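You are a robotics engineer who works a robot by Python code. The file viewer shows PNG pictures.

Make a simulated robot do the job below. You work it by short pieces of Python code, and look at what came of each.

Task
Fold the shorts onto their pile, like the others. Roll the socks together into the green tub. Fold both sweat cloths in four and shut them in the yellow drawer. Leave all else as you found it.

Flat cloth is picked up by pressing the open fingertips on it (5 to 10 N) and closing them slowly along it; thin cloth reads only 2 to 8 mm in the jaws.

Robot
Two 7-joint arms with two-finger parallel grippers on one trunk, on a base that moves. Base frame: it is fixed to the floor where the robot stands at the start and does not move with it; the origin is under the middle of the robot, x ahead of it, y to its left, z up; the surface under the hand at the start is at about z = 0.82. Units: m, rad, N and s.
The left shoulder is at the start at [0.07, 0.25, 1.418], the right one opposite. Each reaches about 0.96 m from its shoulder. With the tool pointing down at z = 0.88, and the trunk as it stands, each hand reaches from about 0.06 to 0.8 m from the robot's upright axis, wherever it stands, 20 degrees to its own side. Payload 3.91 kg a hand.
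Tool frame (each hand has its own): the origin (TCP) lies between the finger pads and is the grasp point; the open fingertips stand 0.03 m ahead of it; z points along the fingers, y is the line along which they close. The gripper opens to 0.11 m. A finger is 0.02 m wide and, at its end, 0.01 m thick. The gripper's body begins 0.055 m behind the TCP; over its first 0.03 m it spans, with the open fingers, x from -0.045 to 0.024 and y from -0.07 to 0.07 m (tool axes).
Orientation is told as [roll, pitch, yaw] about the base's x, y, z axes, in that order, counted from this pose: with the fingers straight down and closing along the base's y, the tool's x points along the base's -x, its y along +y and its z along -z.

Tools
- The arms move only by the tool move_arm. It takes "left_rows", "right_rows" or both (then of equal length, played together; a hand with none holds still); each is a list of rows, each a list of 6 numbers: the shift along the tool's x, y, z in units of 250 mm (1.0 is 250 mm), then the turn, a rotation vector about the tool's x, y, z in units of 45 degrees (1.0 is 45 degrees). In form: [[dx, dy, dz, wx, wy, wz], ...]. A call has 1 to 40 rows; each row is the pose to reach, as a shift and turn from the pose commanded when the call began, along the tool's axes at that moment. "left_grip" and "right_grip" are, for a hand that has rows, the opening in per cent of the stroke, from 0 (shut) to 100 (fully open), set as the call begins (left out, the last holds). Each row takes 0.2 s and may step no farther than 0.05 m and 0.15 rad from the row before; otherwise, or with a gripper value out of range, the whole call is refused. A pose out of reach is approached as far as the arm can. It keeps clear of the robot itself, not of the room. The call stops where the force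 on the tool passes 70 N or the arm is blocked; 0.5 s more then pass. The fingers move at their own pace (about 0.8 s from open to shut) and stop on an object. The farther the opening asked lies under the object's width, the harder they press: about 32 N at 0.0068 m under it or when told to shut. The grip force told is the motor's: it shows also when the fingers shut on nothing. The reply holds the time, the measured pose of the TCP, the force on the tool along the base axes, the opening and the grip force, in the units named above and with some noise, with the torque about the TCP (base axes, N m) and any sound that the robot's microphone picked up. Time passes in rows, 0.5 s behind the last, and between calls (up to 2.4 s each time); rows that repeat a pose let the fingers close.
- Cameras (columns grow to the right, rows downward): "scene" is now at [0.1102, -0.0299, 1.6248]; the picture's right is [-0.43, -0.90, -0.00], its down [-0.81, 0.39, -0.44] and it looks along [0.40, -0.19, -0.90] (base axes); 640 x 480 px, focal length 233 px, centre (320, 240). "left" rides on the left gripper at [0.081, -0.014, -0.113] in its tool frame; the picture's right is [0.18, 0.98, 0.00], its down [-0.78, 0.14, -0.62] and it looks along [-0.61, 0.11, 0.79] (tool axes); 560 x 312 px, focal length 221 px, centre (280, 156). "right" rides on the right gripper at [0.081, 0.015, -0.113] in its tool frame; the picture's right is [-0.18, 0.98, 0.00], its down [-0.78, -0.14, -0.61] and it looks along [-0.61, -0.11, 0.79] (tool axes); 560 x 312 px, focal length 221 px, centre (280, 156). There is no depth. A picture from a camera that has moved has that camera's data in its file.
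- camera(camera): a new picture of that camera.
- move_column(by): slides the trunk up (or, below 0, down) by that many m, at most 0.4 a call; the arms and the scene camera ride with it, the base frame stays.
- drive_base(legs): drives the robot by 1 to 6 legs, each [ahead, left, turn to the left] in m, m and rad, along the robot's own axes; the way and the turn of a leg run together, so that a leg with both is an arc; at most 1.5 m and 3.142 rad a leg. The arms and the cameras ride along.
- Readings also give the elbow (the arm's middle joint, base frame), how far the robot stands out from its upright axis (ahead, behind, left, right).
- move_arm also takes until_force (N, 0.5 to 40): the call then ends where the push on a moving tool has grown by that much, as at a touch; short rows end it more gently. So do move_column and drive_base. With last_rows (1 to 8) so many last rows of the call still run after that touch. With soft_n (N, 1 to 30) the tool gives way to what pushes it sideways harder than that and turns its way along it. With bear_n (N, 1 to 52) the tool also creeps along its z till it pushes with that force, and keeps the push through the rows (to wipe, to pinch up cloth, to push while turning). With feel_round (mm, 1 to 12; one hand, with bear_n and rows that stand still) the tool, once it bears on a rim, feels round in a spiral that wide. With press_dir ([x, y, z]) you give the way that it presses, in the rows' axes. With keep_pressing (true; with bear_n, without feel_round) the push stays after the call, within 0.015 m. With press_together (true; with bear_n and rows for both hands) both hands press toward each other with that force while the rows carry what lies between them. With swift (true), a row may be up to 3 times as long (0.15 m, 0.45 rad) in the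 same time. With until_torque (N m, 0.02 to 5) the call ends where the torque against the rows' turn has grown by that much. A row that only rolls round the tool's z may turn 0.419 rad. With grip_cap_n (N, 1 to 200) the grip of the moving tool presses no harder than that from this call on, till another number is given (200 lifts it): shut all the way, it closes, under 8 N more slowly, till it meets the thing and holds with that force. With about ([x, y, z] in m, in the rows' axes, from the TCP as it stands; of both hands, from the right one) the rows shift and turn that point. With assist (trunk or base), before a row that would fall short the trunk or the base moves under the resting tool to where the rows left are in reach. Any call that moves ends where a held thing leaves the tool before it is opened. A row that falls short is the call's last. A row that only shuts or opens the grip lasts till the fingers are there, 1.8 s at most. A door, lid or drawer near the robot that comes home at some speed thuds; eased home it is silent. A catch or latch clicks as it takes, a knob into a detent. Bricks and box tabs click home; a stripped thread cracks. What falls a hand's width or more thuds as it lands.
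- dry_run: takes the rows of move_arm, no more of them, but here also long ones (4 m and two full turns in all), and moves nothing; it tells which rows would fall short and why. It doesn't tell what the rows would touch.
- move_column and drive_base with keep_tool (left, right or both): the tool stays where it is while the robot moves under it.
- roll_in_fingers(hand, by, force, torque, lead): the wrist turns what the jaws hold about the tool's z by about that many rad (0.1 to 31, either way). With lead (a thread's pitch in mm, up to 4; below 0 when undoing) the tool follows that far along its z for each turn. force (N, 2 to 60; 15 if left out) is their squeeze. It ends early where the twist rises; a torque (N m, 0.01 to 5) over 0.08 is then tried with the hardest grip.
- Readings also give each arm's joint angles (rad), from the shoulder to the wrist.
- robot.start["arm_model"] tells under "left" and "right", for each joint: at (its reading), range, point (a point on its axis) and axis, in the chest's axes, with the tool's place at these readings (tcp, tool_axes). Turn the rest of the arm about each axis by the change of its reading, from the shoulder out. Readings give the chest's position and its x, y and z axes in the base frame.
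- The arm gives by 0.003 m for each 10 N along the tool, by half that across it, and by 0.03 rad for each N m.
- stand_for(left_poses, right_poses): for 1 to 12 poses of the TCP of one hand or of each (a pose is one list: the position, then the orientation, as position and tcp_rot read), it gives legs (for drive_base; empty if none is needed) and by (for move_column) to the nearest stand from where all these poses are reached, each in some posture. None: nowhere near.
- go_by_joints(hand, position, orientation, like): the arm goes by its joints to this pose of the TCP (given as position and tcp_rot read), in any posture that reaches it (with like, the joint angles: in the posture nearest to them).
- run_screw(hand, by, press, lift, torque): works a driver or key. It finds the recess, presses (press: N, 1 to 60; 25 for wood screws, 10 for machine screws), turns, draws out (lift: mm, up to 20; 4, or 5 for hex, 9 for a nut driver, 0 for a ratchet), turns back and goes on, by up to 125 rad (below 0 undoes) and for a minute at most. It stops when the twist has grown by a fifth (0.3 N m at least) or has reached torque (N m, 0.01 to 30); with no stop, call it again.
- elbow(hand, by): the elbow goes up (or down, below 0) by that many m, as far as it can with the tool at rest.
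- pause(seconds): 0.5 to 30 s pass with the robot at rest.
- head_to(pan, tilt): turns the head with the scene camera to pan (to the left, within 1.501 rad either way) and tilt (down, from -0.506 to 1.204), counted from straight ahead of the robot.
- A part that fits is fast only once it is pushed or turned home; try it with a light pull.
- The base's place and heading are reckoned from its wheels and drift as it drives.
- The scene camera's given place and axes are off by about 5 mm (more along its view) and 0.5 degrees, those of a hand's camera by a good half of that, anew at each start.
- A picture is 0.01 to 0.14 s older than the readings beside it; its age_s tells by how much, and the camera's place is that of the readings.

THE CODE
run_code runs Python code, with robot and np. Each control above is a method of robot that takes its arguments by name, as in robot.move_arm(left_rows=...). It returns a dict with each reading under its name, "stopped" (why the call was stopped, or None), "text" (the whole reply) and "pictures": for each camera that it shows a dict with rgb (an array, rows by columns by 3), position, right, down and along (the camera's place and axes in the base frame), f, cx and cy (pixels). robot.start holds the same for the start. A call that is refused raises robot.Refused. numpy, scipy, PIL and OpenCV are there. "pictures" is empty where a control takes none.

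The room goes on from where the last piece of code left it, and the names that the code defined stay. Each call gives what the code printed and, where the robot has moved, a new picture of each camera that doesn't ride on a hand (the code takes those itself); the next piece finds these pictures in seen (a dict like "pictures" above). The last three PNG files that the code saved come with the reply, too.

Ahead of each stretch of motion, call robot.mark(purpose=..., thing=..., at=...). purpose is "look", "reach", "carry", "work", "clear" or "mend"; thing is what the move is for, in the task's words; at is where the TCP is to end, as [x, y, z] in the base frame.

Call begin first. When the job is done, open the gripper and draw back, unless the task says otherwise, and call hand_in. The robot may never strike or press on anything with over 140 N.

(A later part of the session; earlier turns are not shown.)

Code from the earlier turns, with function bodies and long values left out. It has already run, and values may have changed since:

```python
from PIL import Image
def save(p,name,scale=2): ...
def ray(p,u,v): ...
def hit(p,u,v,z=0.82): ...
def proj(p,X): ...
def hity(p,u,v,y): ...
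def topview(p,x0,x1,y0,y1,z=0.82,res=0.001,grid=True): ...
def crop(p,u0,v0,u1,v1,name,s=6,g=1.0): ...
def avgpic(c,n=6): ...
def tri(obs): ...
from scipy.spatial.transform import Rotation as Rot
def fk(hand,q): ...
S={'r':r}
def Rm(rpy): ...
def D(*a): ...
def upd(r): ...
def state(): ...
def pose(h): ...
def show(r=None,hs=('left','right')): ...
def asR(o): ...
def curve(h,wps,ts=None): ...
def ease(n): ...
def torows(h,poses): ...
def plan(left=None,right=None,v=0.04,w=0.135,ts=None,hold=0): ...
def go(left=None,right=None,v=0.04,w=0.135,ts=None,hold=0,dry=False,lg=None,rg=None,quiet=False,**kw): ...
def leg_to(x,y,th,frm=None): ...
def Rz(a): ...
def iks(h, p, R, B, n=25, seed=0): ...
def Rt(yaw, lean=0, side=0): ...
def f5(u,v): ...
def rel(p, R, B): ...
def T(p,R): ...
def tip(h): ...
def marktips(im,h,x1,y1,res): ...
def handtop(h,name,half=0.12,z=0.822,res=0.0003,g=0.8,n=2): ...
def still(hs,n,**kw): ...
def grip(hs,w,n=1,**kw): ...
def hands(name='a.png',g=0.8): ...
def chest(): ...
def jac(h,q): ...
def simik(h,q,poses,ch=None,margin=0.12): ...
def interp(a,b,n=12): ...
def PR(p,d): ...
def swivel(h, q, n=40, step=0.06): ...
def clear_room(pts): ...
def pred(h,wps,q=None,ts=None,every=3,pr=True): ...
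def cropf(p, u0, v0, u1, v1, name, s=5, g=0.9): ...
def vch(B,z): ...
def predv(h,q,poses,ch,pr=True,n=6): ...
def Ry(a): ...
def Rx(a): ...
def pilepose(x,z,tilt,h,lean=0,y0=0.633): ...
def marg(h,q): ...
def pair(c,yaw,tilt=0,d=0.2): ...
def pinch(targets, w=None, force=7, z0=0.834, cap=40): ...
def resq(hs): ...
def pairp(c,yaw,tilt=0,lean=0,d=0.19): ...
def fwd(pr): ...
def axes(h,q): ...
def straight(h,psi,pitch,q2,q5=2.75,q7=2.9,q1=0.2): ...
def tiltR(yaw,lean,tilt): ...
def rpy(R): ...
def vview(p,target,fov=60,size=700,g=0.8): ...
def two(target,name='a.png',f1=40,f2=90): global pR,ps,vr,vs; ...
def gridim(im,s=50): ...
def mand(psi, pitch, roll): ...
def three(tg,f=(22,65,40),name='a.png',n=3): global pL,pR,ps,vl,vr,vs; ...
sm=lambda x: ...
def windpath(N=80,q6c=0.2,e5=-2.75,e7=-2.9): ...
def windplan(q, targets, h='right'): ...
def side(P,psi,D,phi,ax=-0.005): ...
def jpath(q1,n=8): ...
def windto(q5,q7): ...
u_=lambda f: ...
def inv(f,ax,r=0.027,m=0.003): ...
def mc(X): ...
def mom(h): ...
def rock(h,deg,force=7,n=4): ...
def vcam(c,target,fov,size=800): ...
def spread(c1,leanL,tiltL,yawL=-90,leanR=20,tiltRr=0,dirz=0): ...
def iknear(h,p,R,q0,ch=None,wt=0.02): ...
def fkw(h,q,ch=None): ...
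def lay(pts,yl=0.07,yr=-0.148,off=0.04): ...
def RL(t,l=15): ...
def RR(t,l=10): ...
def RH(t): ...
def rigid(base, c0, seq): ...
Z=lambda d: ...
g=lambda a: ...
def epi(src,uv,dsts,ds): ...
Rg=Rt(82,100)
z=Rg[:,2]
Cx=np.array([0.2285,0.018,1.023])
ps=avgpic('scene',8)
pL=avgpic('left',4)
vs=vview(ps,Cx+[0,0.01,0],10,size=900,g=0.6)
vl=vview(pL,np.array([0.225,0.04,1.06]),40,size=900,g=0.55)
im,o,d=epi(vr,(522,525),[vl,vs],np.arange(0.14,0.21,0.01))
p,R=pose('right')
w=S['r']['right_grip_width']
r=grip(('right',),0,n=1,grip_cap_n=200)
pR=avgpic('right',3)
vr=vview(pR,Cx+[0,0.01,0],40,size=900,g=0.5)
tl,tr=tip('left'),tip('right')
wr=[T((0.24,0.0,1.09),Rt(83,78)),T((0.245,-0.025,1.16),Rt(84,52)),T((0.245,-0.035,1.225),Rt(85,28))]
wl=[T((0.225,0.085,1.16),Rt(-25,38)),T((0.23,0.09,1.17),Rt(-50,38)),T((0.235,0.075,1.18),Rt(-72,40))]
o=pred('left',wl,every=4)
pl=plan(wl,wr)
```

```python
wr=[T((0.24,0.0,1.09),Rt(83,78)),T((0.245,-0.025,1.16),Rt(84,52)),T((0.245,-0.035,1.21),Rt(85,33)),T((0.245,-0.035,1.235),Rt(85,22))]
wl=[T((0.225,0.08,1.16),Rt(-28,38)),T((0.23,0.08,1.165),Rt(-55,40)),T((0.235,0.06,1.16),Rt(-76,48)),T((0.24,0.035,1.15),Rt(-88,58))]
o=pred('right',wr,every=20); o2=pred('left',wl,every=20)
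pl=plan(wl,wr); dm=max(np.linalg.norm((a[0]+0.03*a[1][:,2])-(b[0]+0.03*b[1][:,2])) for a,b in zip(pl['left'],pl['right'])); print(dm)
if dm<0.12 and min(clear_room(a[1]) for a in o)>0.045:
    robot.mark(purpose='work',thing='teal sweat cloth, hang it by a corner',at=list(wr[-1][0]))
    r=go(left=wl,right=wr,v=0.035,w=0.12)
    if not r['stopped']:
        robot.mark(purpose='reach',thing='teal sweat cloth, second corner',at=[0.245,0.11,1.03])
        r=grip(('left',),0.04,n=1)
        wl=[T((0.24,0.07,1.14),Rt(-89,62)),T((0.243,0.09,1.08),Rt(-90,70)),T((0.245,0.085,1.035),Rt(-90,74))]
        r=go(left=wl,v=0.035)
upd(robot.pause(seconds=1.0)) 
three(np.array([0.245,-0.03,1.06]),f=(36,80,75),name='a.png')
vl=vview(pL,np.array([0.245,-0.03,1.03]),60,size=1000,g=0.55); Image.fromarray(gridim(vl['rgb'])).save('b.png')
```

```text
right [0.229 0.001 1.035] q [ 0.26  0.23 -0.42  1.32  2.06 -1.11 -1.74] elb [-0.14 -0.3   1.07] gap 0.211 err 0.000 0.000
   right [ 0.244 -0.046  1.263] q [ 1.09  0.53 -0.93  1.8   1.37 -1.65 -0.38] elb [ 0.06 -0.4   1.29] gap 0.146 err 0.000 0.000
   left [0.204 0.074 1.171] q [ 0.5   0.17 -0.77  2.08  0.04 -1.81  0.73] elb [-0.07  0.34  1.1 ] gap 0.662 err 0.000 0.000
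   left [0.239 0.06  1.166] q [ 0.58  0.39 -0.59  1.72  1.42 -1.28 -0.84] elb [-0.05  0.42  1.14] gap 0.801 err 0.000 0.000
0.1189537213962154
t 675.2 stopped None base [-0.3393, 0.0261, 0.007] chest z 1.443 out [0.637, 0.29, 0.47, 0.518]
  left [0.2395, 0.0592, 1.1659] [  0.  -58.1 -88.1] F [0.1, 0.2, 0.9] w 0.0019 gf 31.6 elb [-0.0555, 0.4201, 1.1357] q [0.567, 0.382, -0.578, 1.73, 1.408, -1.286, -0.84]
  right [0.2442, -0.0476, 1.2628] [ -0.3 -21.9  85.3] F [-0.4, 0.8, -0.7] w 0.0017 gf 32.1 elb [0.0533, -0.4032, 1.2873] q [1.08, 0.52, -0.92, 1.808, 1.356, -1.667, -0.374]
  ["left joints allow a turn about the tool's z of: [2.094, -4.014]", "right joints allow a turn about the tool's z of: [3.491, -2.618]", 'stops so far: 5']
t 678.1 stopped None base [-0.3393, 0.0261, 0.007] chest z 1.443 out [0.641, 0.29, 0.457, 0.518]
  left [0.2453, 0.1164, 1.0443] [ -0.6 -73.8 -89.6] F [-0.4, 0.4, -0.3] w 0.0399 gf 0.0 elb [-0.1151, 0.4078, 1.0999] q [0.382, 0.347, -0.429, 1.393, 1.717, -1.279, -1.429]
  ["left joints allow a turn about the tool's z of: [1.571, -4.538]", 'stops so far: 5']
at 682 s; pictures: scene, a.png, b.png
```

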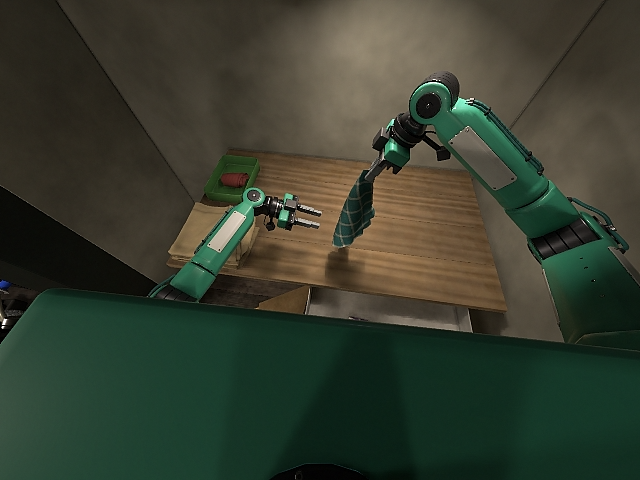

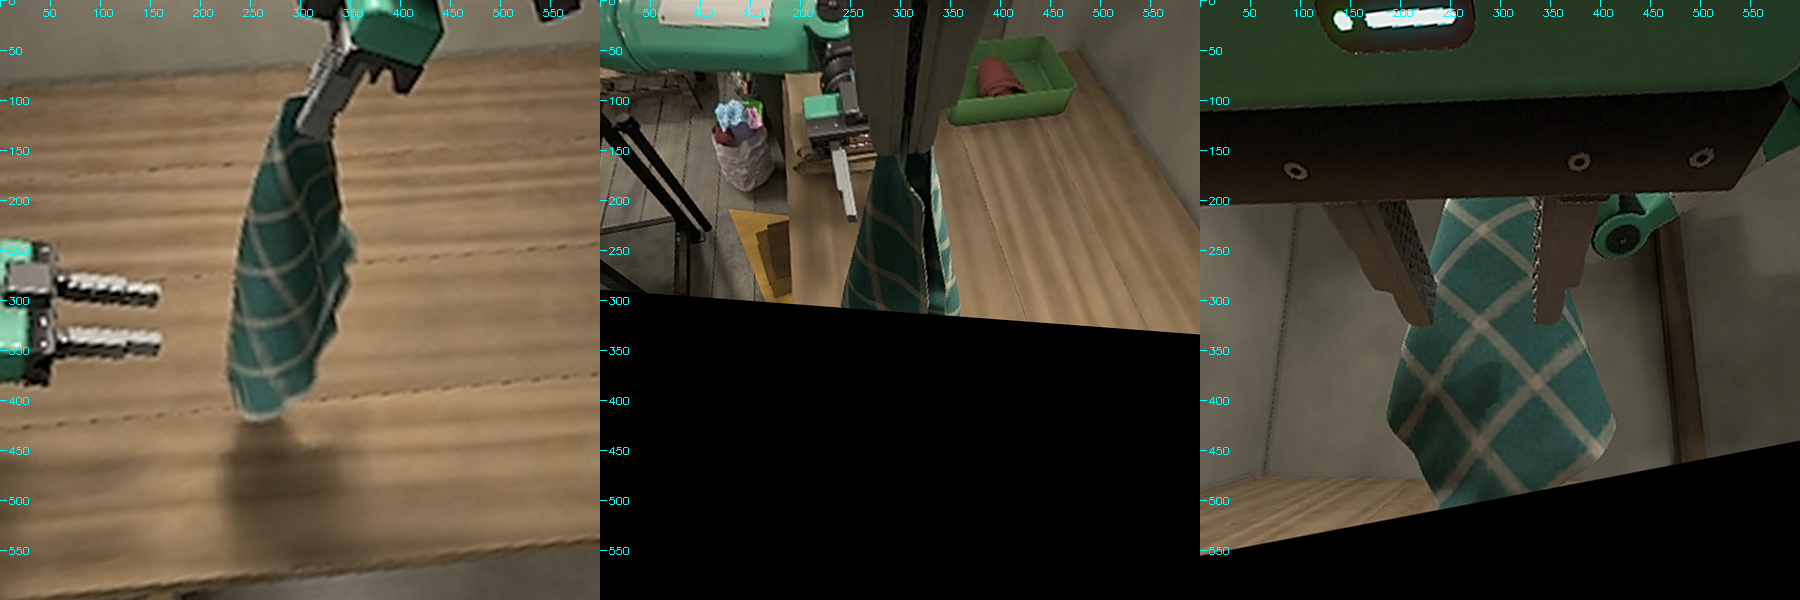

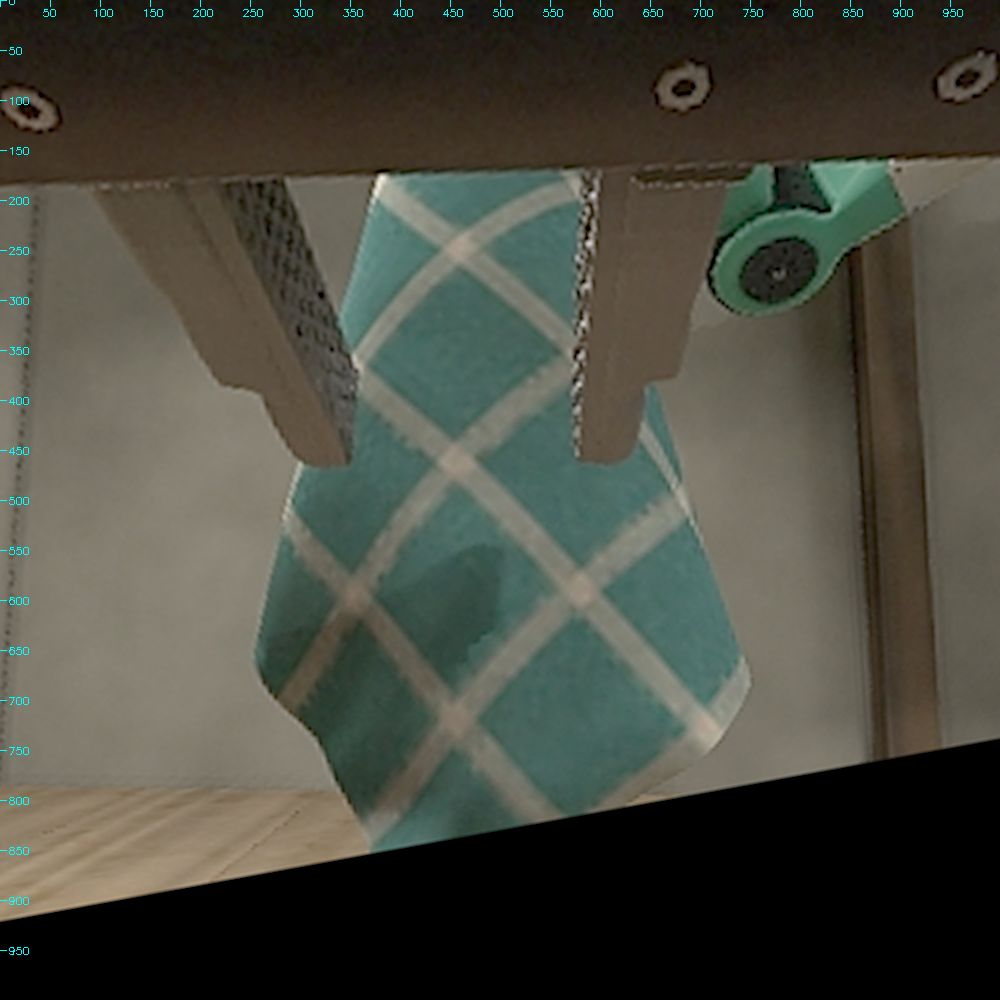

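```python
q=np.array(S['r']['right_joint angles']); q1=q.copy(); q1[6]=-2.9
p,R=pose('right'); R1=R@Rot.from_rotvec([0,0,q1[6]-q[6]]).as_matrix(); a,b,_=fkw('right',q1); print(np.degrees(Rot.from_matrix(b.T@R1).magnitude()), R1.round(2))
robot.mark(purpose='work',thing='teal sweat cloth, turn its next corner to the left hand',at=list(p))
r=upd(robot.go_by_joints(hand='right',position=list(p),orientation=list(rpy(R1)),like=list(q1))); show(r,['right'])
pL=avgpic('left',8)
three(np.array([0.245,-0.03,1.06]),f=(36,80,75),name='a.png')
vl=vview(pL,np.array([0.245,-0.03,1.03]),60,size=1000,g=0.55); Image.fromarray(gridim(vl['rgb'])).save('b.png')
```

```text
0.31328374474080745 [[ 0.64  0.77  0.04]
 [ 0.71 -0.6   0.37]
 [ 0.31 -0.21 -0.93]]
t 686.0 stopped None base [-0.3393, 0.0261, 0.007] chest z 1.443 out [0.666, 0.29, 0.458, 0.519]
  right [0.2447, -0.0471, 1.2624] [ -13.2   17.8 -132. ] F [0.5, 0.0, 0.2] w 0.0017 gf 32.5 elb [0.0553, -0.404, 1.2894] q [1.084, 0.524, -0.923, 1.805, 1.367, -1.658, -2.904]
  ['stops so far: 5']
at 693 s; pictures: scene, a.png, b.png
```

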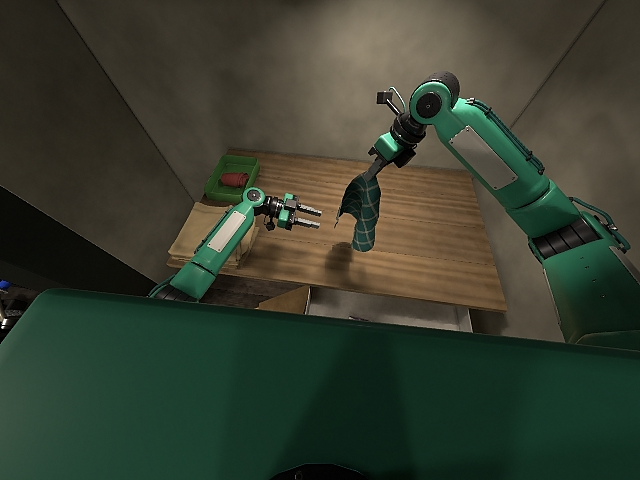

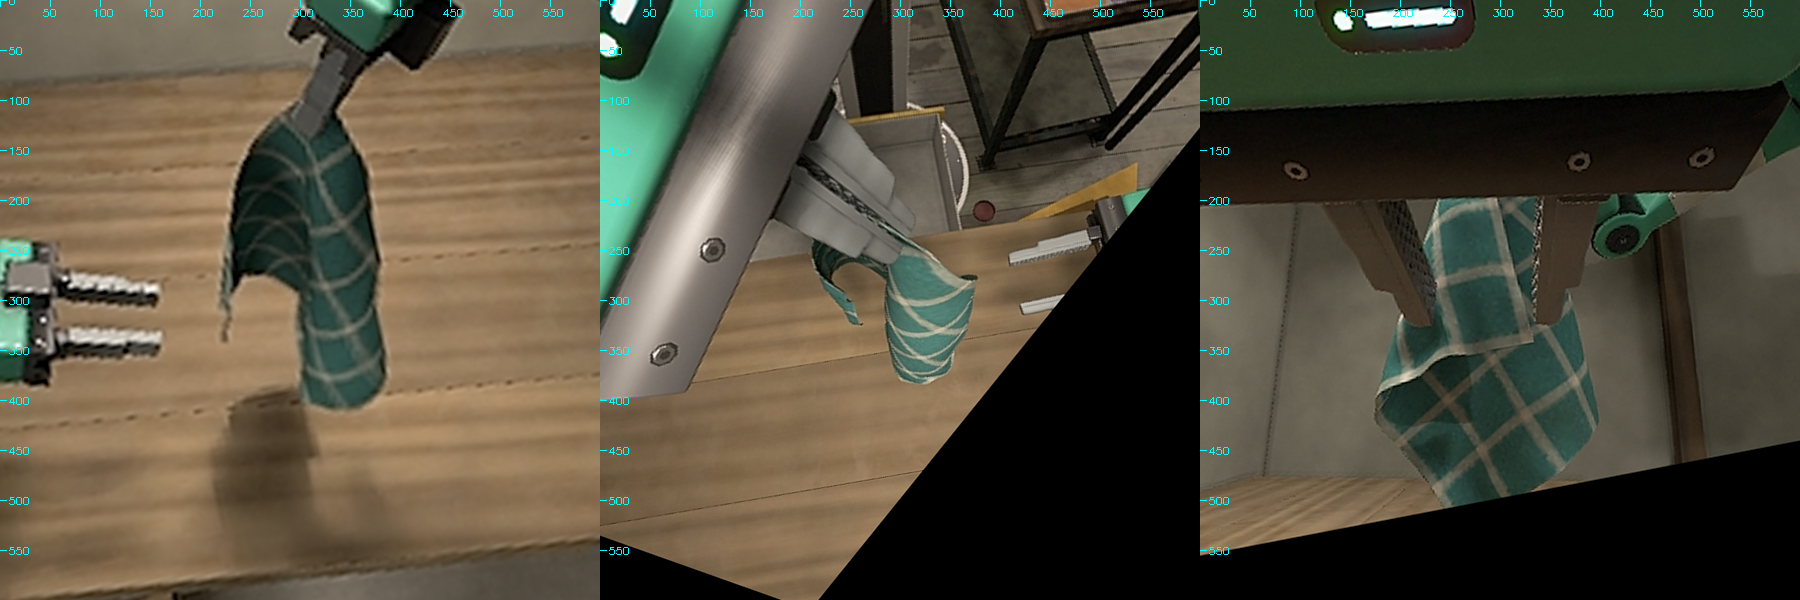

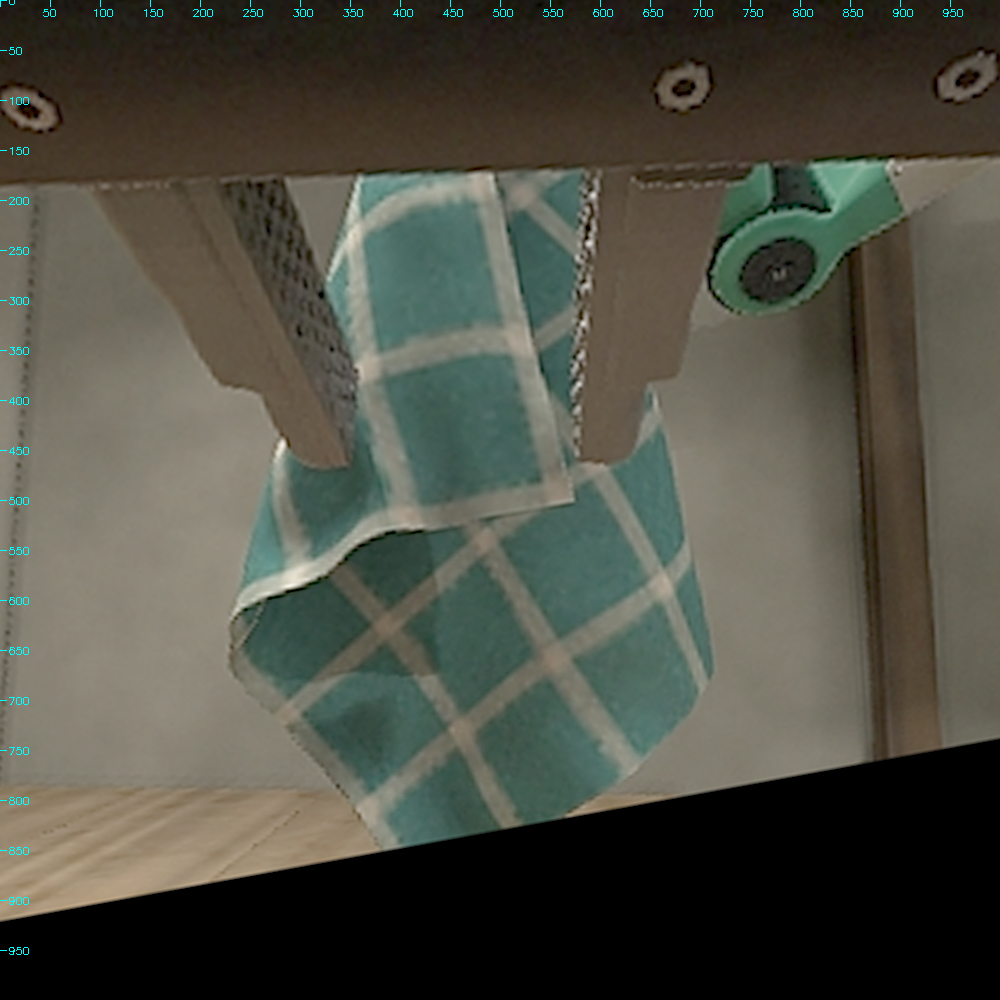

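```python
ps=avgpic('scene',6); pR=avgpic('right',3); pL=avgpic('left',3)
vl=vview(pL,np.array([0.245,-0.03,1.03]),60,size=1000,g=0.55)
vs=vview(ps,np.array([0.24,0.0,1.03]),16,size=900,g=0.6); vr=vview(pR,np.array([0.24,0.0,1.05]),40,size=900,g=0.6)
im,o,d=epi(vl,(565,490),[vs,vr],np.arange(0.18,0.29,0.02)); Image.fromarray(im).save('a.png'); print([(round(t,2),(o+t*d).round(3)) for t in (0.2,0.22,0.24)])
im,o,d=epi(vl,(400,510),[vs,vr],np.arange(0.18,0.29,0.02)); Image.fromarray(im).save('b.png'); print([(round(t,2),(o+t*d).round(3)) for t in (0.2,0.22,0.24)])
```

```text
[(0.2, array([0.226, 0.048, 1.023])), (0.22, array([0.226, 0.028, 1.026])), (0.24, array([0.225, 0.008, 1.028]))]
[(0.2, array([0.264, 0.05 , 1.018])), (0.22, array([0.267, 0.03 , 1.02 ])), (0.24, array([0.271, 0.01 , 1.023]))]
at 693 s; pictures: a.png, b.png
```

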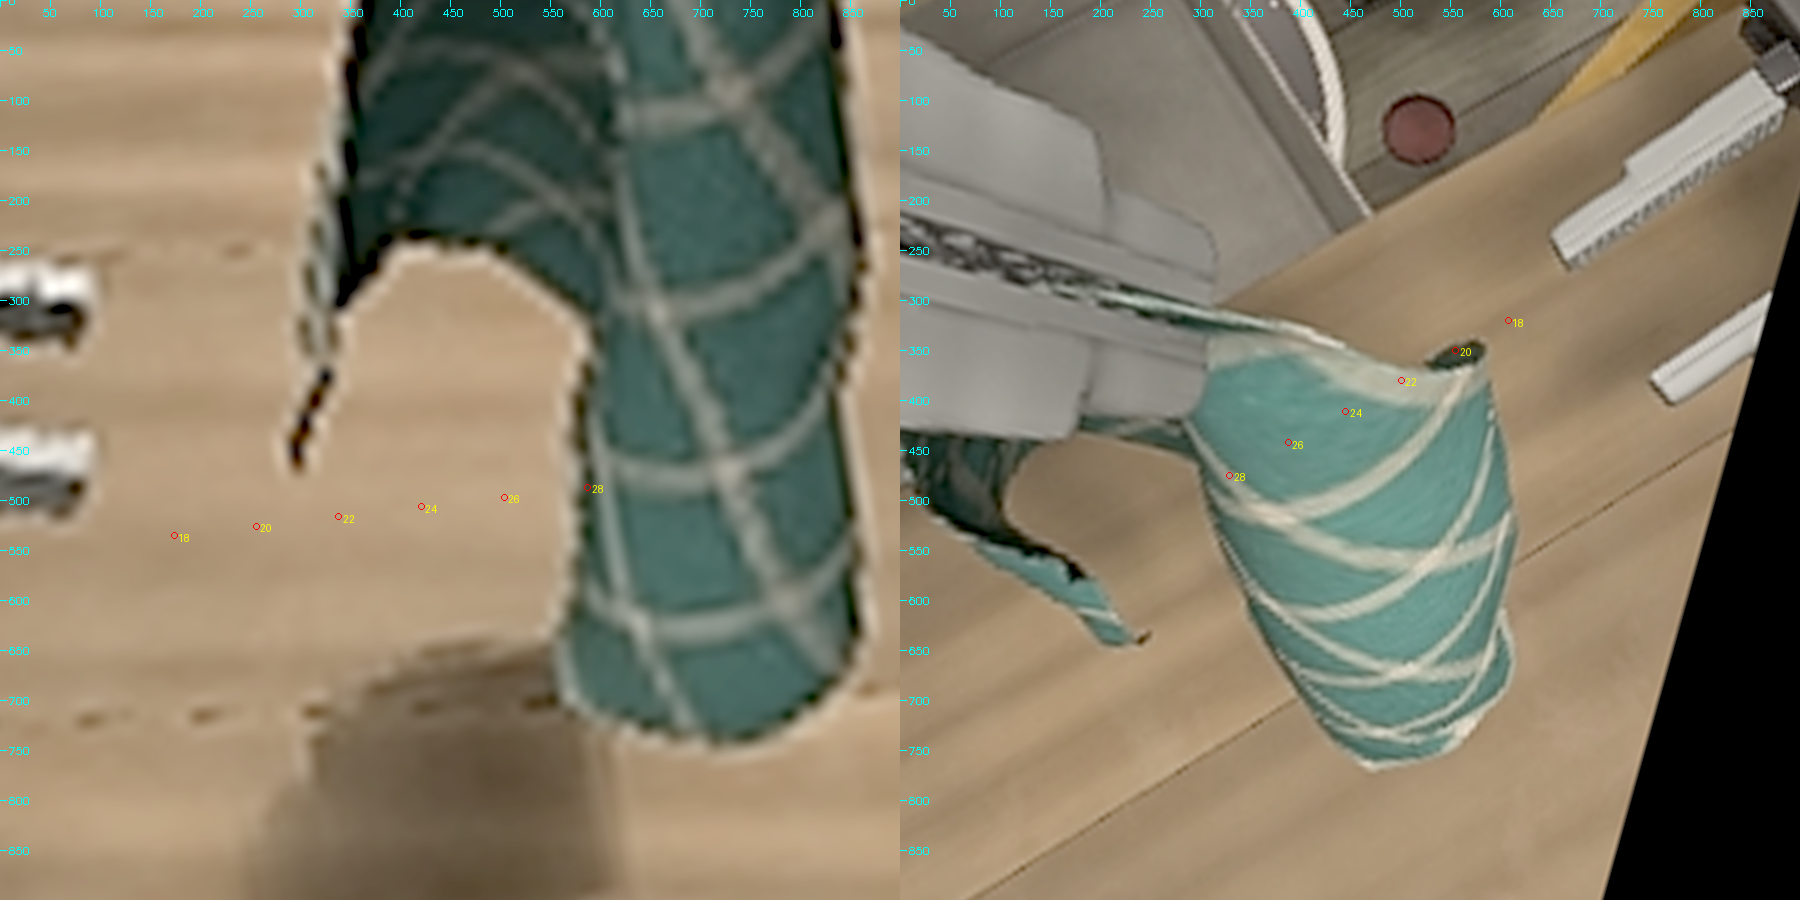

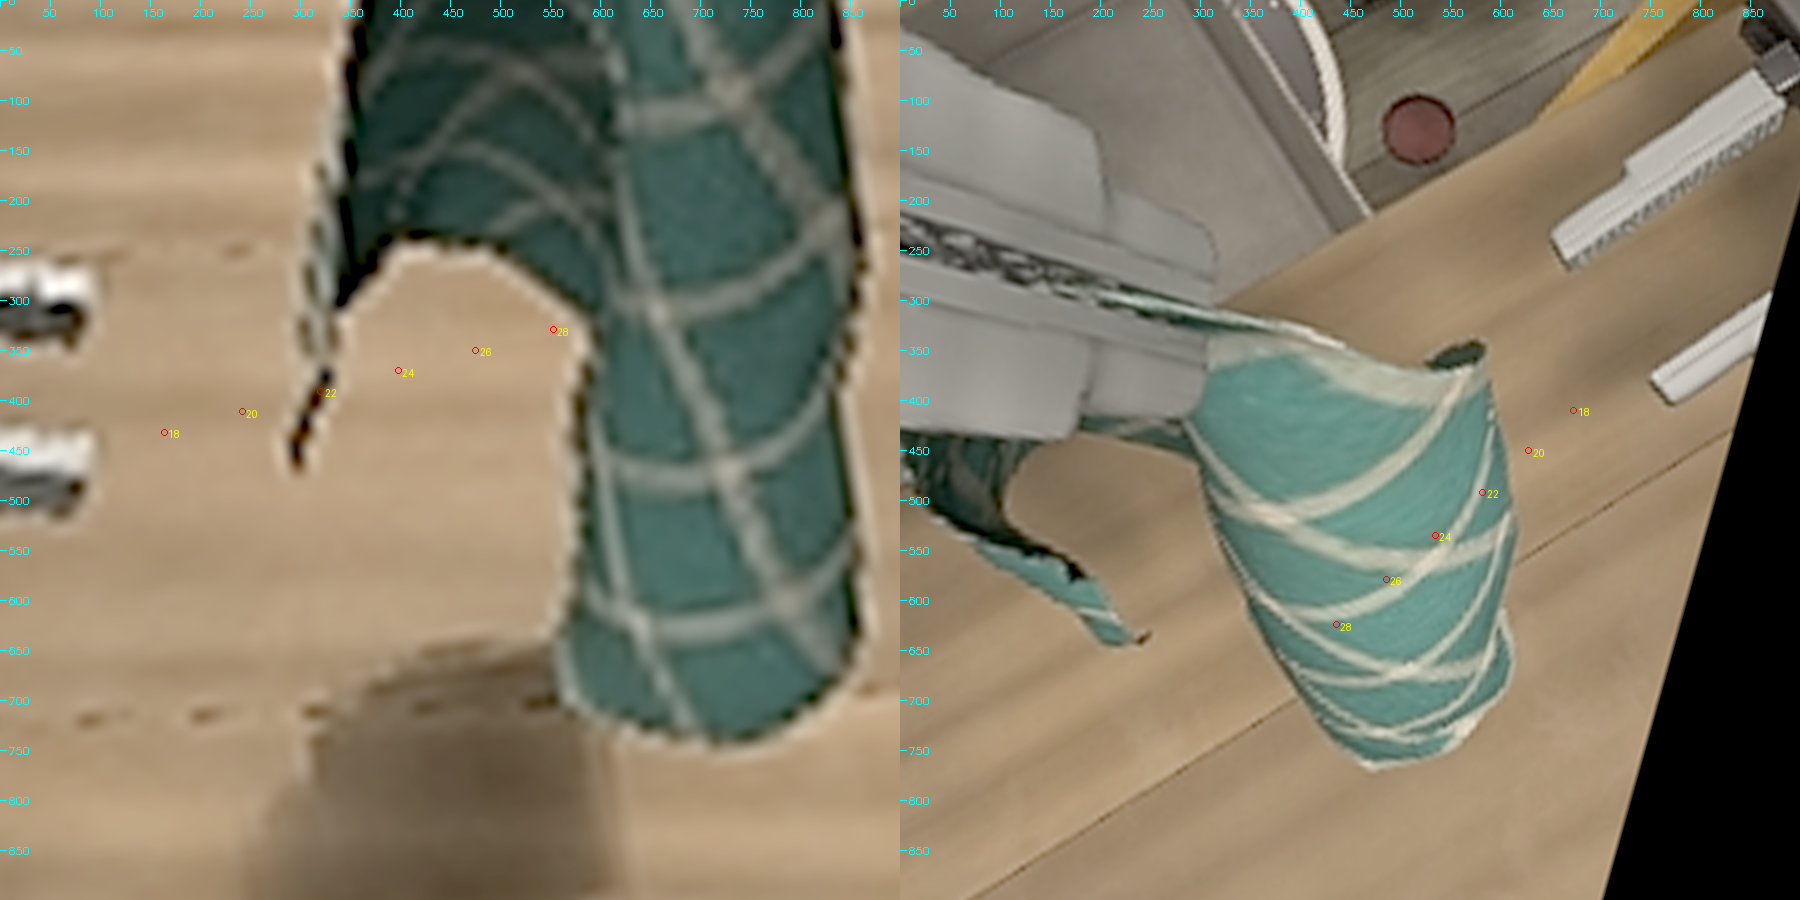

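```python
tr=tip('right'); Rr0=pose('right')[1]
wr=[T(tr+np.array([-0.06,0,0])*s,Z(-70*s)@Rr0) for s in (0.33,0.67,1.0)]
wl=[T((0.243,0.055,1.028),Rt(-83,95))]
o=pred('right',wr,every=4); o2=pred('left',wl,every=9)
if min(clear_room(a[1]) for a in o)>0.045 and max(a[2] for a in o)<0.003:
    robot.mark(purpose='reach',thing='teal sweat cloth, second corner',at=[0.247,0.02,1.028])
    r=go(left=wl,right=wr,w=0.085,lg=0.03)
    pL=avgpic('left',8); pL=avgpic('left',3); ps=avgpic('scene',5); pR=avgpic('right',2)
    tg=np.array([0.247,0.01,1.025])
    vl=vview(pL,tg,50,size=900,g=0.5); vs=vview(ps,tg,14,size=900,g=0.6)
    Image.fromarray(np.hstack([gridim(vl['rgb']),gridim(vs['rgb'])])).save('a.png')
```

```text
right [ 0.241 -0.047  1.262] q [ 1.08  0.53 -0.92  1.83  1.35 -1.65 -2.84] elb [ 0.06 -0.41  1.29] gap 0.143 err 0.000 0.000
   right [ 0.211 -0.045  1.262] q [ 1.04  0.55 -0.93  2.01  1.14 -1.68 -2.23] elb [ 0.05 -0.41  1.27] gap 0.134 err 0.000 0.000
   right [ 0.183 -0.041  1.262] q [ 1.02  0.48 -0.96  2.13  0.95 -1.85 -1.65] elb [ 0.05 -0.39  1.26] gap 0.156 err 0.000 0.000
   right [ 0.175 -0.039  1.262] q [ 1.05  0.48 -1.02  2.15  0.93 -1.89 -1.45] elb [ 0.06 -0.39  1.27] gap 0.163 err 0.000 0.000
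   left [0.243 0.106 1.038] q [ 0.34  0.29 -0.38  1.35  1.79 -1.25 -1.52] elb [-0.12  0.39  1.09] gap 0.873 err 0.000 0.000
   left [0.239 0.085 1.025] q [ 0.27  0.17 -0.29  1.24  1.94 -1.25 -1.71] elb [-0.14  0.34  1.07] gap 0.853 err 0.000 0.000
t 697.0 stopped None base [-0.3393, 0.0261, 0.007] chest z 1.443 out [0.629, 0.29, 0.381, 0.514]
  left [0.2408, 0.0835, 1.0273] [176.1 -84.9 101. ] F [0.3, -0.3, 1.0] w 0.0297 gf 0.1 elb [-0.1471, 0.3403, 1.0683] q [0.272, 0.169, -0.286, 1.251, 1.93, -1.255, -1.712]
  right [0.1742, -0.0383, 1.2616] [-13.   17.9 157.9] F [0.2, -0.9, 0.2] w 0.0017 gf 32.1 elb [0.0686, -0.4022, 1.3185] q [1.182, 0.527, -1.157, 2.154, 1.014, -1.789, -1.365]
  ["left joints allow a turn about the tool's z of: [1.222, -5.061]", "right joints allow a turn about the tool's z of: [4.538, -1.745]", 'stops so far: 5']
at 701 s; pictures: scene, a.png
```

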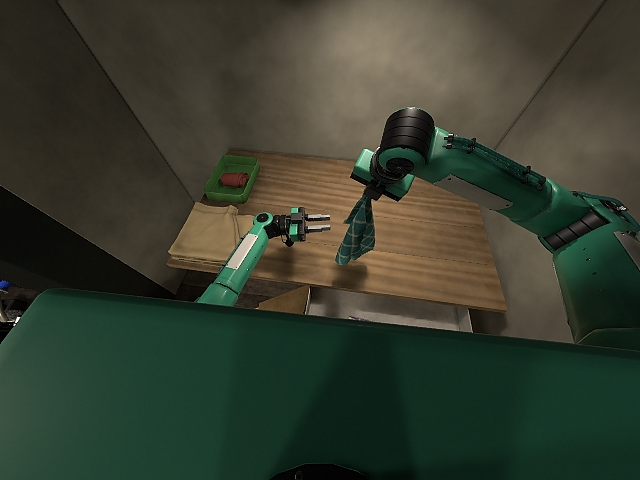

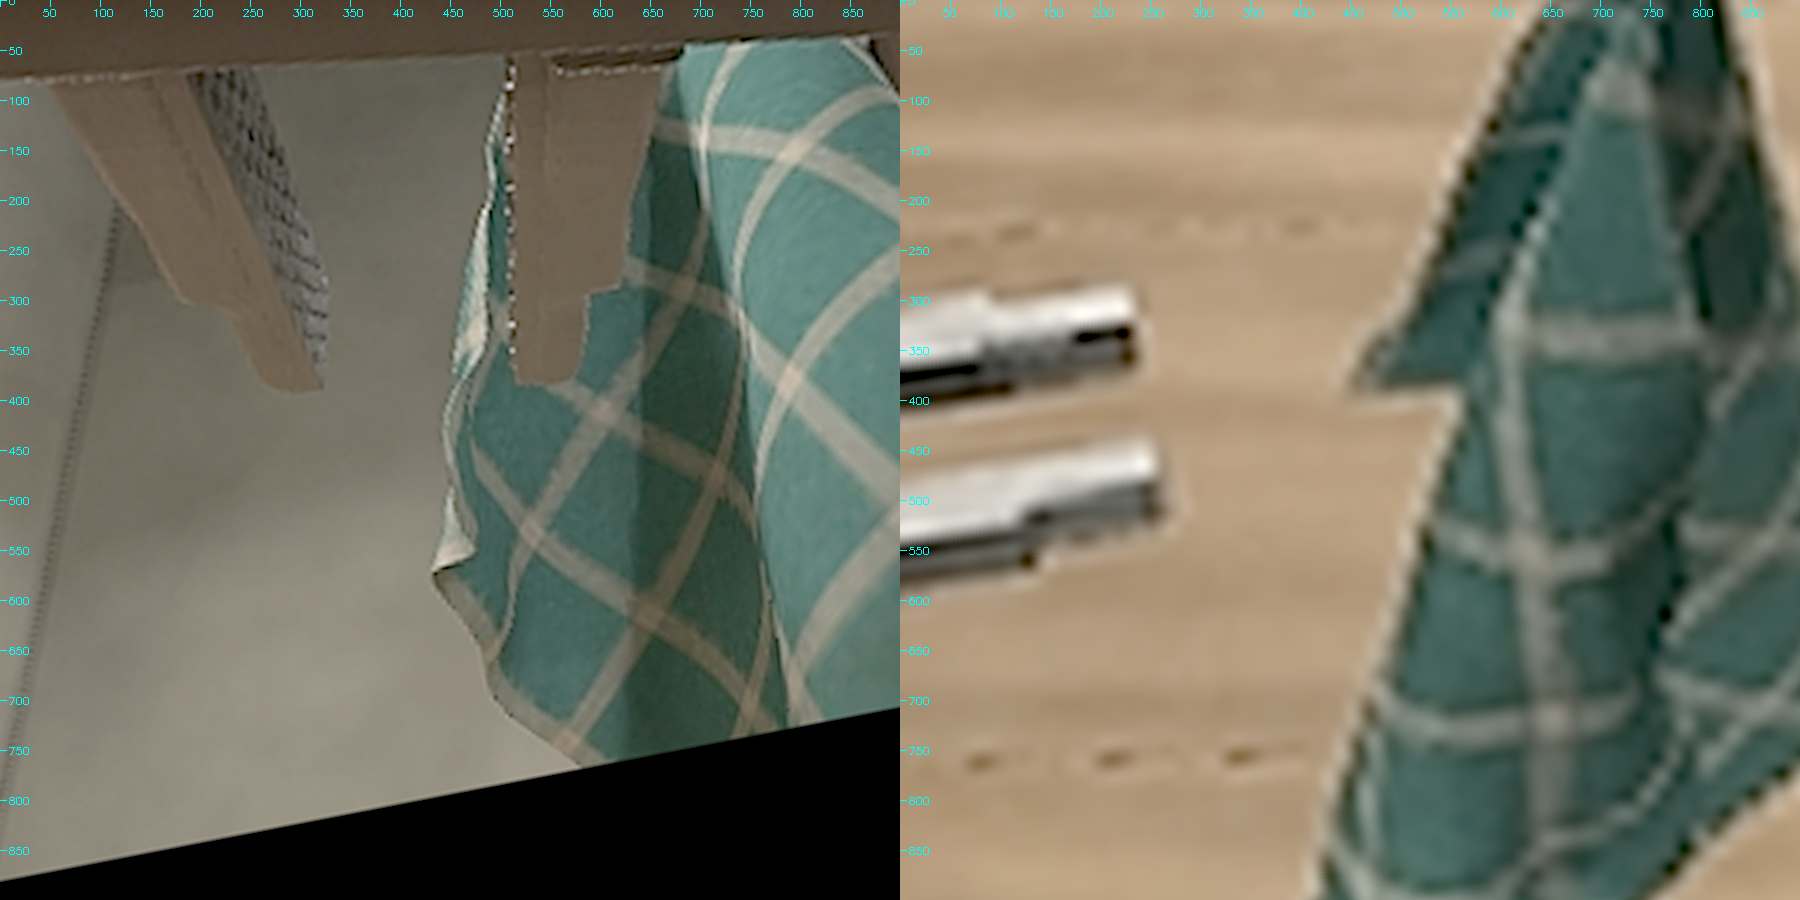

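```python
p,R=pose('left'); w=S['r']['left_grip_width']
for s in (1,-1):
    q=p+0.03*R[:,2]+s*(w/2+0.005)*R[:,1]-0.01*R[:,0]; q2=p+0.03*R[:,2]+s*(w/2)*R[:,1]+0.01*R[:,0]; print(q.round(3),proj(vs,q),proj(vl,q2))
C=np.array([0.247,0.0105,1.021]); print(proj(vs,C),proj(vl,C),tip('right'))
for v in (400,425,450): print(v,tri([(vs,448+0,385+50),(vl,445-8,v-14)]))
```

```text
[0.264 0.057 1.04 ] [223.4754 353.3491] [325.5976 364.118 ]
[0.225 0.052 1.04 ] [250.8799 504.7672] [504.6324 358.6384]
[447.6659 461.0853] [449.5361 466.3984] [ 0.1851 -0.0354  1.2338]
400 (array([0.2465, 0.0122, 1.0365]), [array([ -8.4, -14.6]), array([13.5, 10.2])])
425 (array([0.2479, 0.0113, 1.0322]), [array([-4.5, -8.2]), array([7.6, 5.7])])
450 (array([0.2493, 0.0105, 1.0279]), [array([-1. , -1.8]), array([1.7, 1.2])])
at 701 s; pictures: none, as the robot has not moved
```

```python
Rg=Rt(-84,100); z=Rg[:,2]; Cx=np.array([0.248,0.011,1.032])
wl=[T(Cx-0.015*z,Rg),T(Cx+0.024*z,Rg)]
robot.mark(purpose='reach',thing='teal sweat cloth, second corner',at=list(wl[-1][0]))
r=go(left=wl,lg=0.022,v=0.016)
pL=avgpic('left',3); ps=avgpic('scene',5)
vl=vview(pL,Cx,45,size=900,g=0.5); vs=vview(ps,Cx,12,size=900,g=0.6)
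Image.fromarray(np.hstack([gridim(vl['rgb']),gridim(vs['rgb'])])).save('a.png')
```

```text
t 702.3 stopped None base [-0.3393, 0.0261, 0.007] chest z 1.4431 out [0.635, 0.29, 0.33, 0.515]
  left [0.2463, 0.0157, 1.0303] [-178.9  -80.2   94.7] F [-0.1, -0.2, 0.2] w 0.0219 gf 0.1 elb [-0.1307, 0.2893, 1.0702] q [0.311, 0.045, -0.305, 1.155, 1.932, -1.248, -1.77]
  ["left joints allow a turn about the tool's z of: [1.222, -5.061]", 'stops so far: 5']
at 703 s; pictures: scene, a.png
```

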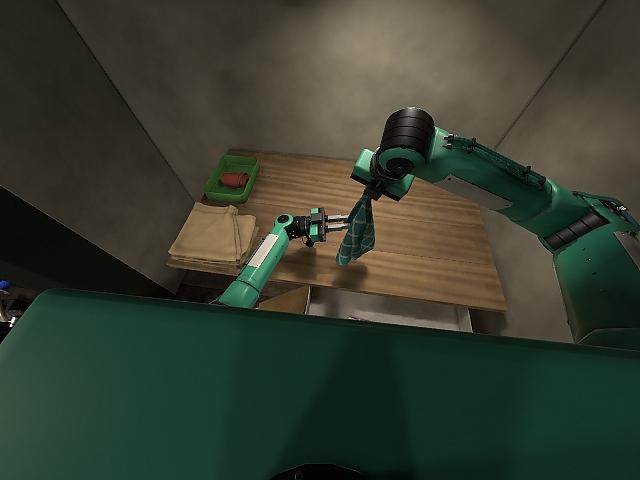

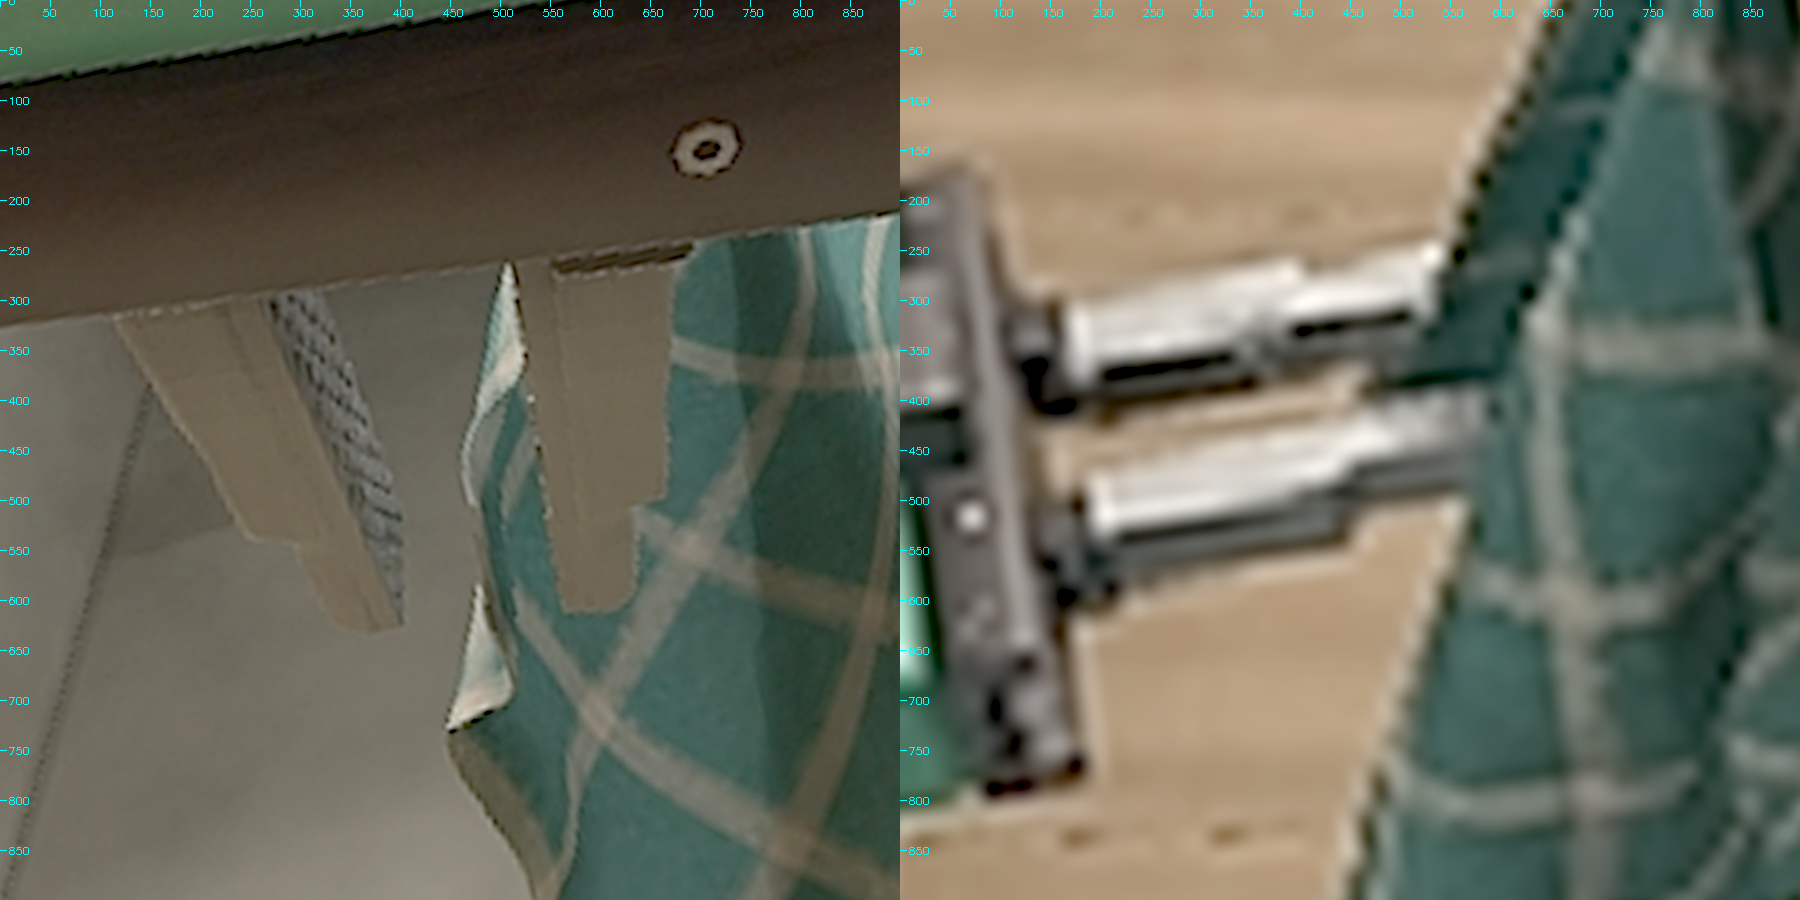

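```python
r=grip(('left',),0,n=1,grip_cap_n=200); show(r,['left'])
def Rfg(f,g):
    f=np.array(f,float); f/=np.linalg.norm(f); x=-np.array(g,float); x-=f*(x@f); x/=np.linalg.norm(x); return np.c_[x,np.cross(f,x),f]
from scipy.spatial.transform import Slerp
def sl(A,B,s): return Slerp([0,1],Rot.from_matrix([A,B]))(s).as_matrix()
tl,tr=tip('left'),tip('right'); RL0,RR0=pose('left')[1],pose('right')[1]; print(np.linalg.norm(tl-tr))
RRh=Rfg((0.25,0.6,-0.76),(-0.9,-0.15,-0.4))
c0=(tl+tr)/2; e0=(tl-tr)/np.linalg.norm(tl-tr); c1=np.array([0.28,-0.03,1.115]); L=[];Rr=[]
for k in range(1,7):
    s=k/6; e=e0*np.sin((1-s)*1.46)+np.array([0,1,0])*np.sin(s*1.46); e/=np.linalg.norm(e); c=c0+(c1-c0)*s; d=0.205 if k<6 else 0.212
    L.append(T(c+d/2*e,Rt(-84-6*s,100-85*s))); Rr.append(T(c-d/2*e,sl(RR0,RRh,s)))
o=pred('right',Rr,every=4); o2=pred('left',L,every=4)
RRe=Rfg((0.05,0.6,-0.8),(-0.97,0,-0.2)); ch=chest()
oo=predv('right',o[-1][0],[Rr[-1],T((0.22,-0.14,1.02),RRh),T((0.10,-0.14,0.935),RRh),T((0.19,-0.14,0.91),sl(RRh,RRe,0.5)),T((0.26,-0.14,0.845),RRe)],ch)
oo=predv('left',o2[-1][0],[L[-1],T((0.22,0.08,1.02),Rt(-90,15)),T((0.10,0.08,0.935),Rt(-90,15)),T((0.19,0.08,0.91),Ry(12)@Rt(-90,15)),T((0.26,0.08,0.845),Ry(25)@Rt(-90,12))],ch)
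```

```text
t 703.1 stopped None base [-0.3393, 0.0261, 0.007] chest z 1.4431 out [0.635, 0.29, 0.329, 0.515]
  left [0.2451, 0.0167, 1.0299] [-178.3  -79.6   94.4] F [0.1, 0.2, 0.5] w 0.0017 gf 31.6 elb [-0.1299, 0.2914, 1.0685] q [0.311, 0.042, -0.302, 1.148, 1.939, -1.253, -1.775]
  ["left joints allow a turn about the tool's z of: [1.222, -5.061]", 'stops so far: 5']
0.2106455685846451
   right [ 0.182 -0.054  1.257] q [ 1.15  0.6  -1.14  2.16  1.02 -1.7  -1.47] elb [ 0.05 -0.43  1.31] gap 0.124 err 0.000 0.000
   right [ 0.248 -0.142  1.173] q [ 0.92  0.9  -1.07  1.94  1.27 -1.05 -2.38] elb [-0.04 -0.52  1.29] gap -0.005 err 0.000 0.000
   right [ 0.273 -0.154  1.138] q [ 0.87  0.89 -1.06  1.78  1.45 -0.95 -2.73] elb [-0.05 -0.52  1.28] gap -0.001 err 0.000 0.000
   left [0.247 0.023 1.033] q [ 0.31  0.07 -0.32  1.19  1.9  -1.23 -1.72] elb [-0.13  0.3   1.07] gap 0.791 err 0.000 0.000
   left [0.263 0.065 1.062] q [ 0.45  0.3  -0.52  1.44  1.54 -1.17 -1.23] elb [-0.09  0.39  1.1 ] gap 0.820 err 0.000 0.000
   left [0.274 0.084 1.106] q [ 0.7   0.39 -0.73  1.57  1.23 -1.4  -0.82] elb [-0.02  0.42  1.16] gap 0.782 err 0.000 0.000
   left [0.28  0.084 1.144] q [ 0.92  0.33 -0.91  1.55  1.07 -1.69 -0.65] elb [0.04 0.4  1.22] gap 0.713 err 0.000 0.000
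   right [ 0.213 -0.158  1.043] q [ 0.69  0.93 -1.12  1.83  1.34 -0.76 -2.75] elb [-0.09 -0.53  1.25] mingap -0.015 err 0.000 0.000
   right [ 0.093 -0.158  0.958] q [ 0.43  1.01 -1.19  1.96  1.04 -0.54 -2.61] elb [-0.16 -0.55  1.24] mingap -0.032 err 0.000 0.000
   right [ 0.185 -0.158  0.934] q [ 0.6   0.85 -1.2   1.64  1.42 -0.7  -2.84] elb [-0.1  -0.51  1.22] mingap -0.028 err 0.000 0.000
   right [ 0.259 -0.158  0.869] q [ 0.64  0.6  -1.11  1.17  1.61 -0.89 -3.  ] elb [-0.05 -0.43  1.18] mingap 0.018 err 0.000 0.079
   left [0.22  0.088 1.049] q [ 0.73  0.4  -0.97  1.66  0.97 -1.56 -0.62] elb [-0.01  0.42  1.17] mingap 0.714 err 0.000 0.000
   left [0.1   0.088 0.964] q [ 0.49  0.49 -1.07  1.86  0.79 -1.43 -0.51] elb [-0.09  0.45  1.13] mingap 0.717 err 0.000 0.000
   left [0.196 0.088 0.938] q [ 0.65  0.34 -1.02  1.4   1.04 -1.49 -0.74] elb [-0.03  0.4   1.14] mingap 0.717 err 0.000 0.000
   left [0.272 0.086 0.872] q [ 0.86  0.01 -1.03  0.53  1.15 -1.5  -1.14] elb [0.04 0.27 1.19] mingap 0.706 err 0.000 0.000
at 703 s; pictures: scene
```

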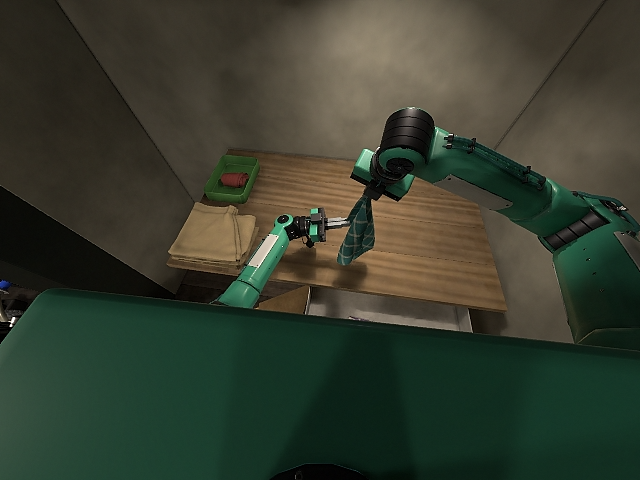

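```python
def tryit(yc,fy,gy,pr=True):
    global L,Rr,RRh,RRe
    RRh=Rfg((0.25,fy,-0.87),(-0.9,gy,-0.3)); RRe=Rfg((0.05,fy,-0.87),(-0.97,gy,-0.1))
    c1=np.array([0.28,yc,1.115]); L=[];Rr=[]
    for k in range(1,7):
        s=k/6; e=e0*np.sin((1-s)*1.46)+np.array([0,1,0])*np.sin(s*1.46); e/=np.linalg.norm(e); c=c0+(c1-c0)*s; d=0.205 if k<6 else 0.212
        L.append(T(c+d/2*e,Rt(-84-6*s,100-85*s))); Rr.append(T(c-d/2*e,sl(RR0,RRh,s)))
    o=pred('right',Rr,every=20); o2=pred('left',L,every=20); print('gap',min(clear_room(a[1]) for a in o))
    a,b=yc-0.11,yc+0.11
    predv('right',o[-1][0],[Rr[-1],T((0.22,a,1.02),RRh),T((0.10,a,0.935),RRh),T((0.19,a,0.91),sl(RRh,RRe,0.5)),T((0.26,a,0.845),RRe)],ch)
    predv('left',o2[-1][0],[L[-1],T((0.10,b,0.935),Rt(-90,15)),T((0.26,b,0.845),Ry(25)@Rt(-90,12))],ch)
tryit(0.08,0.42,0.05)
```

```text
right [ 0.185 -0.046  1.255] q [ 1.16  0.57 -1.15  2.13  1.02 -1.71 -1.46] elb [ 0.06 -0.42  1.31] gap 0.136 err 0.000 0.000
   right [ 0.272 -0.039  1.141] q [ 0.99  0.6  -1.16  1.78  1.11 -1.2  -2.12] elb [ 0.03 -0.43  1.26] gap 0.109 err 0.000 0.000
   left [0.247 0.027 1.033] q [ 0.31  0.08 -0.32  1.19  1.9  -1.23 -1.72] elb [-0.13  0.3   1.07] gap 0.795 err 0.000 0.000
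   left [0.28  0.194 1.144] q [ 0.86  0.53 -0.81  1.62  1.15 -1.71 -0.79] elb [0.01 0.47 1.22] gap 0.823 err 0.000 0.000
gap 0.09718721796214082
   right [ 0.212 -0.043  1.046] q [ 0.81  0.65 -1.23  1.85  0.93 -1.06 -2.06] elb [-0.02 -0.45  1.22] mingap 0.077 err 0.000 0.000
   right [ 0.092 -0.043  0.961] q [ 0.57  0.71 -1.32  1.99  0.6  -0.97 -1.89] elb [-0.09 -0.47  1.18] mingap 0.050 err 0.000 0.000
   right [ 0.185 -0.043  0.937] q [ 0.71  0.6  -1.32  1.67  0.95 -0.92 -2.14] elb [-0.03 -0.43  1.19] mingap 0.054 err 0.000 0.000
   right [ 0.258 -0.043  0.872] q [ 0.76  0.42 -1.31  1.21  1.25 -0.89 -2.49] elb [ 0.   -0.37  1.18] mingap 0.097 err 0.000 0.000
   left [0.1   0.198 0.964] q [ 0.39  0.71 -0.91  1.93  0.9  -1.38 -0.68] elb [-0.14  0.53  1.16] mingap 0.824 err 0.000 0.000
   left [0.272 0.196 0.872] q [ 0.81  0.21 -0.97  0.68  1.16 -1.56 -1.21] elb [0.03 0.35 1.18] mingap 0.816 err 0.000 0.000
at 703 s; pictures: none, as the robot has not moved
```

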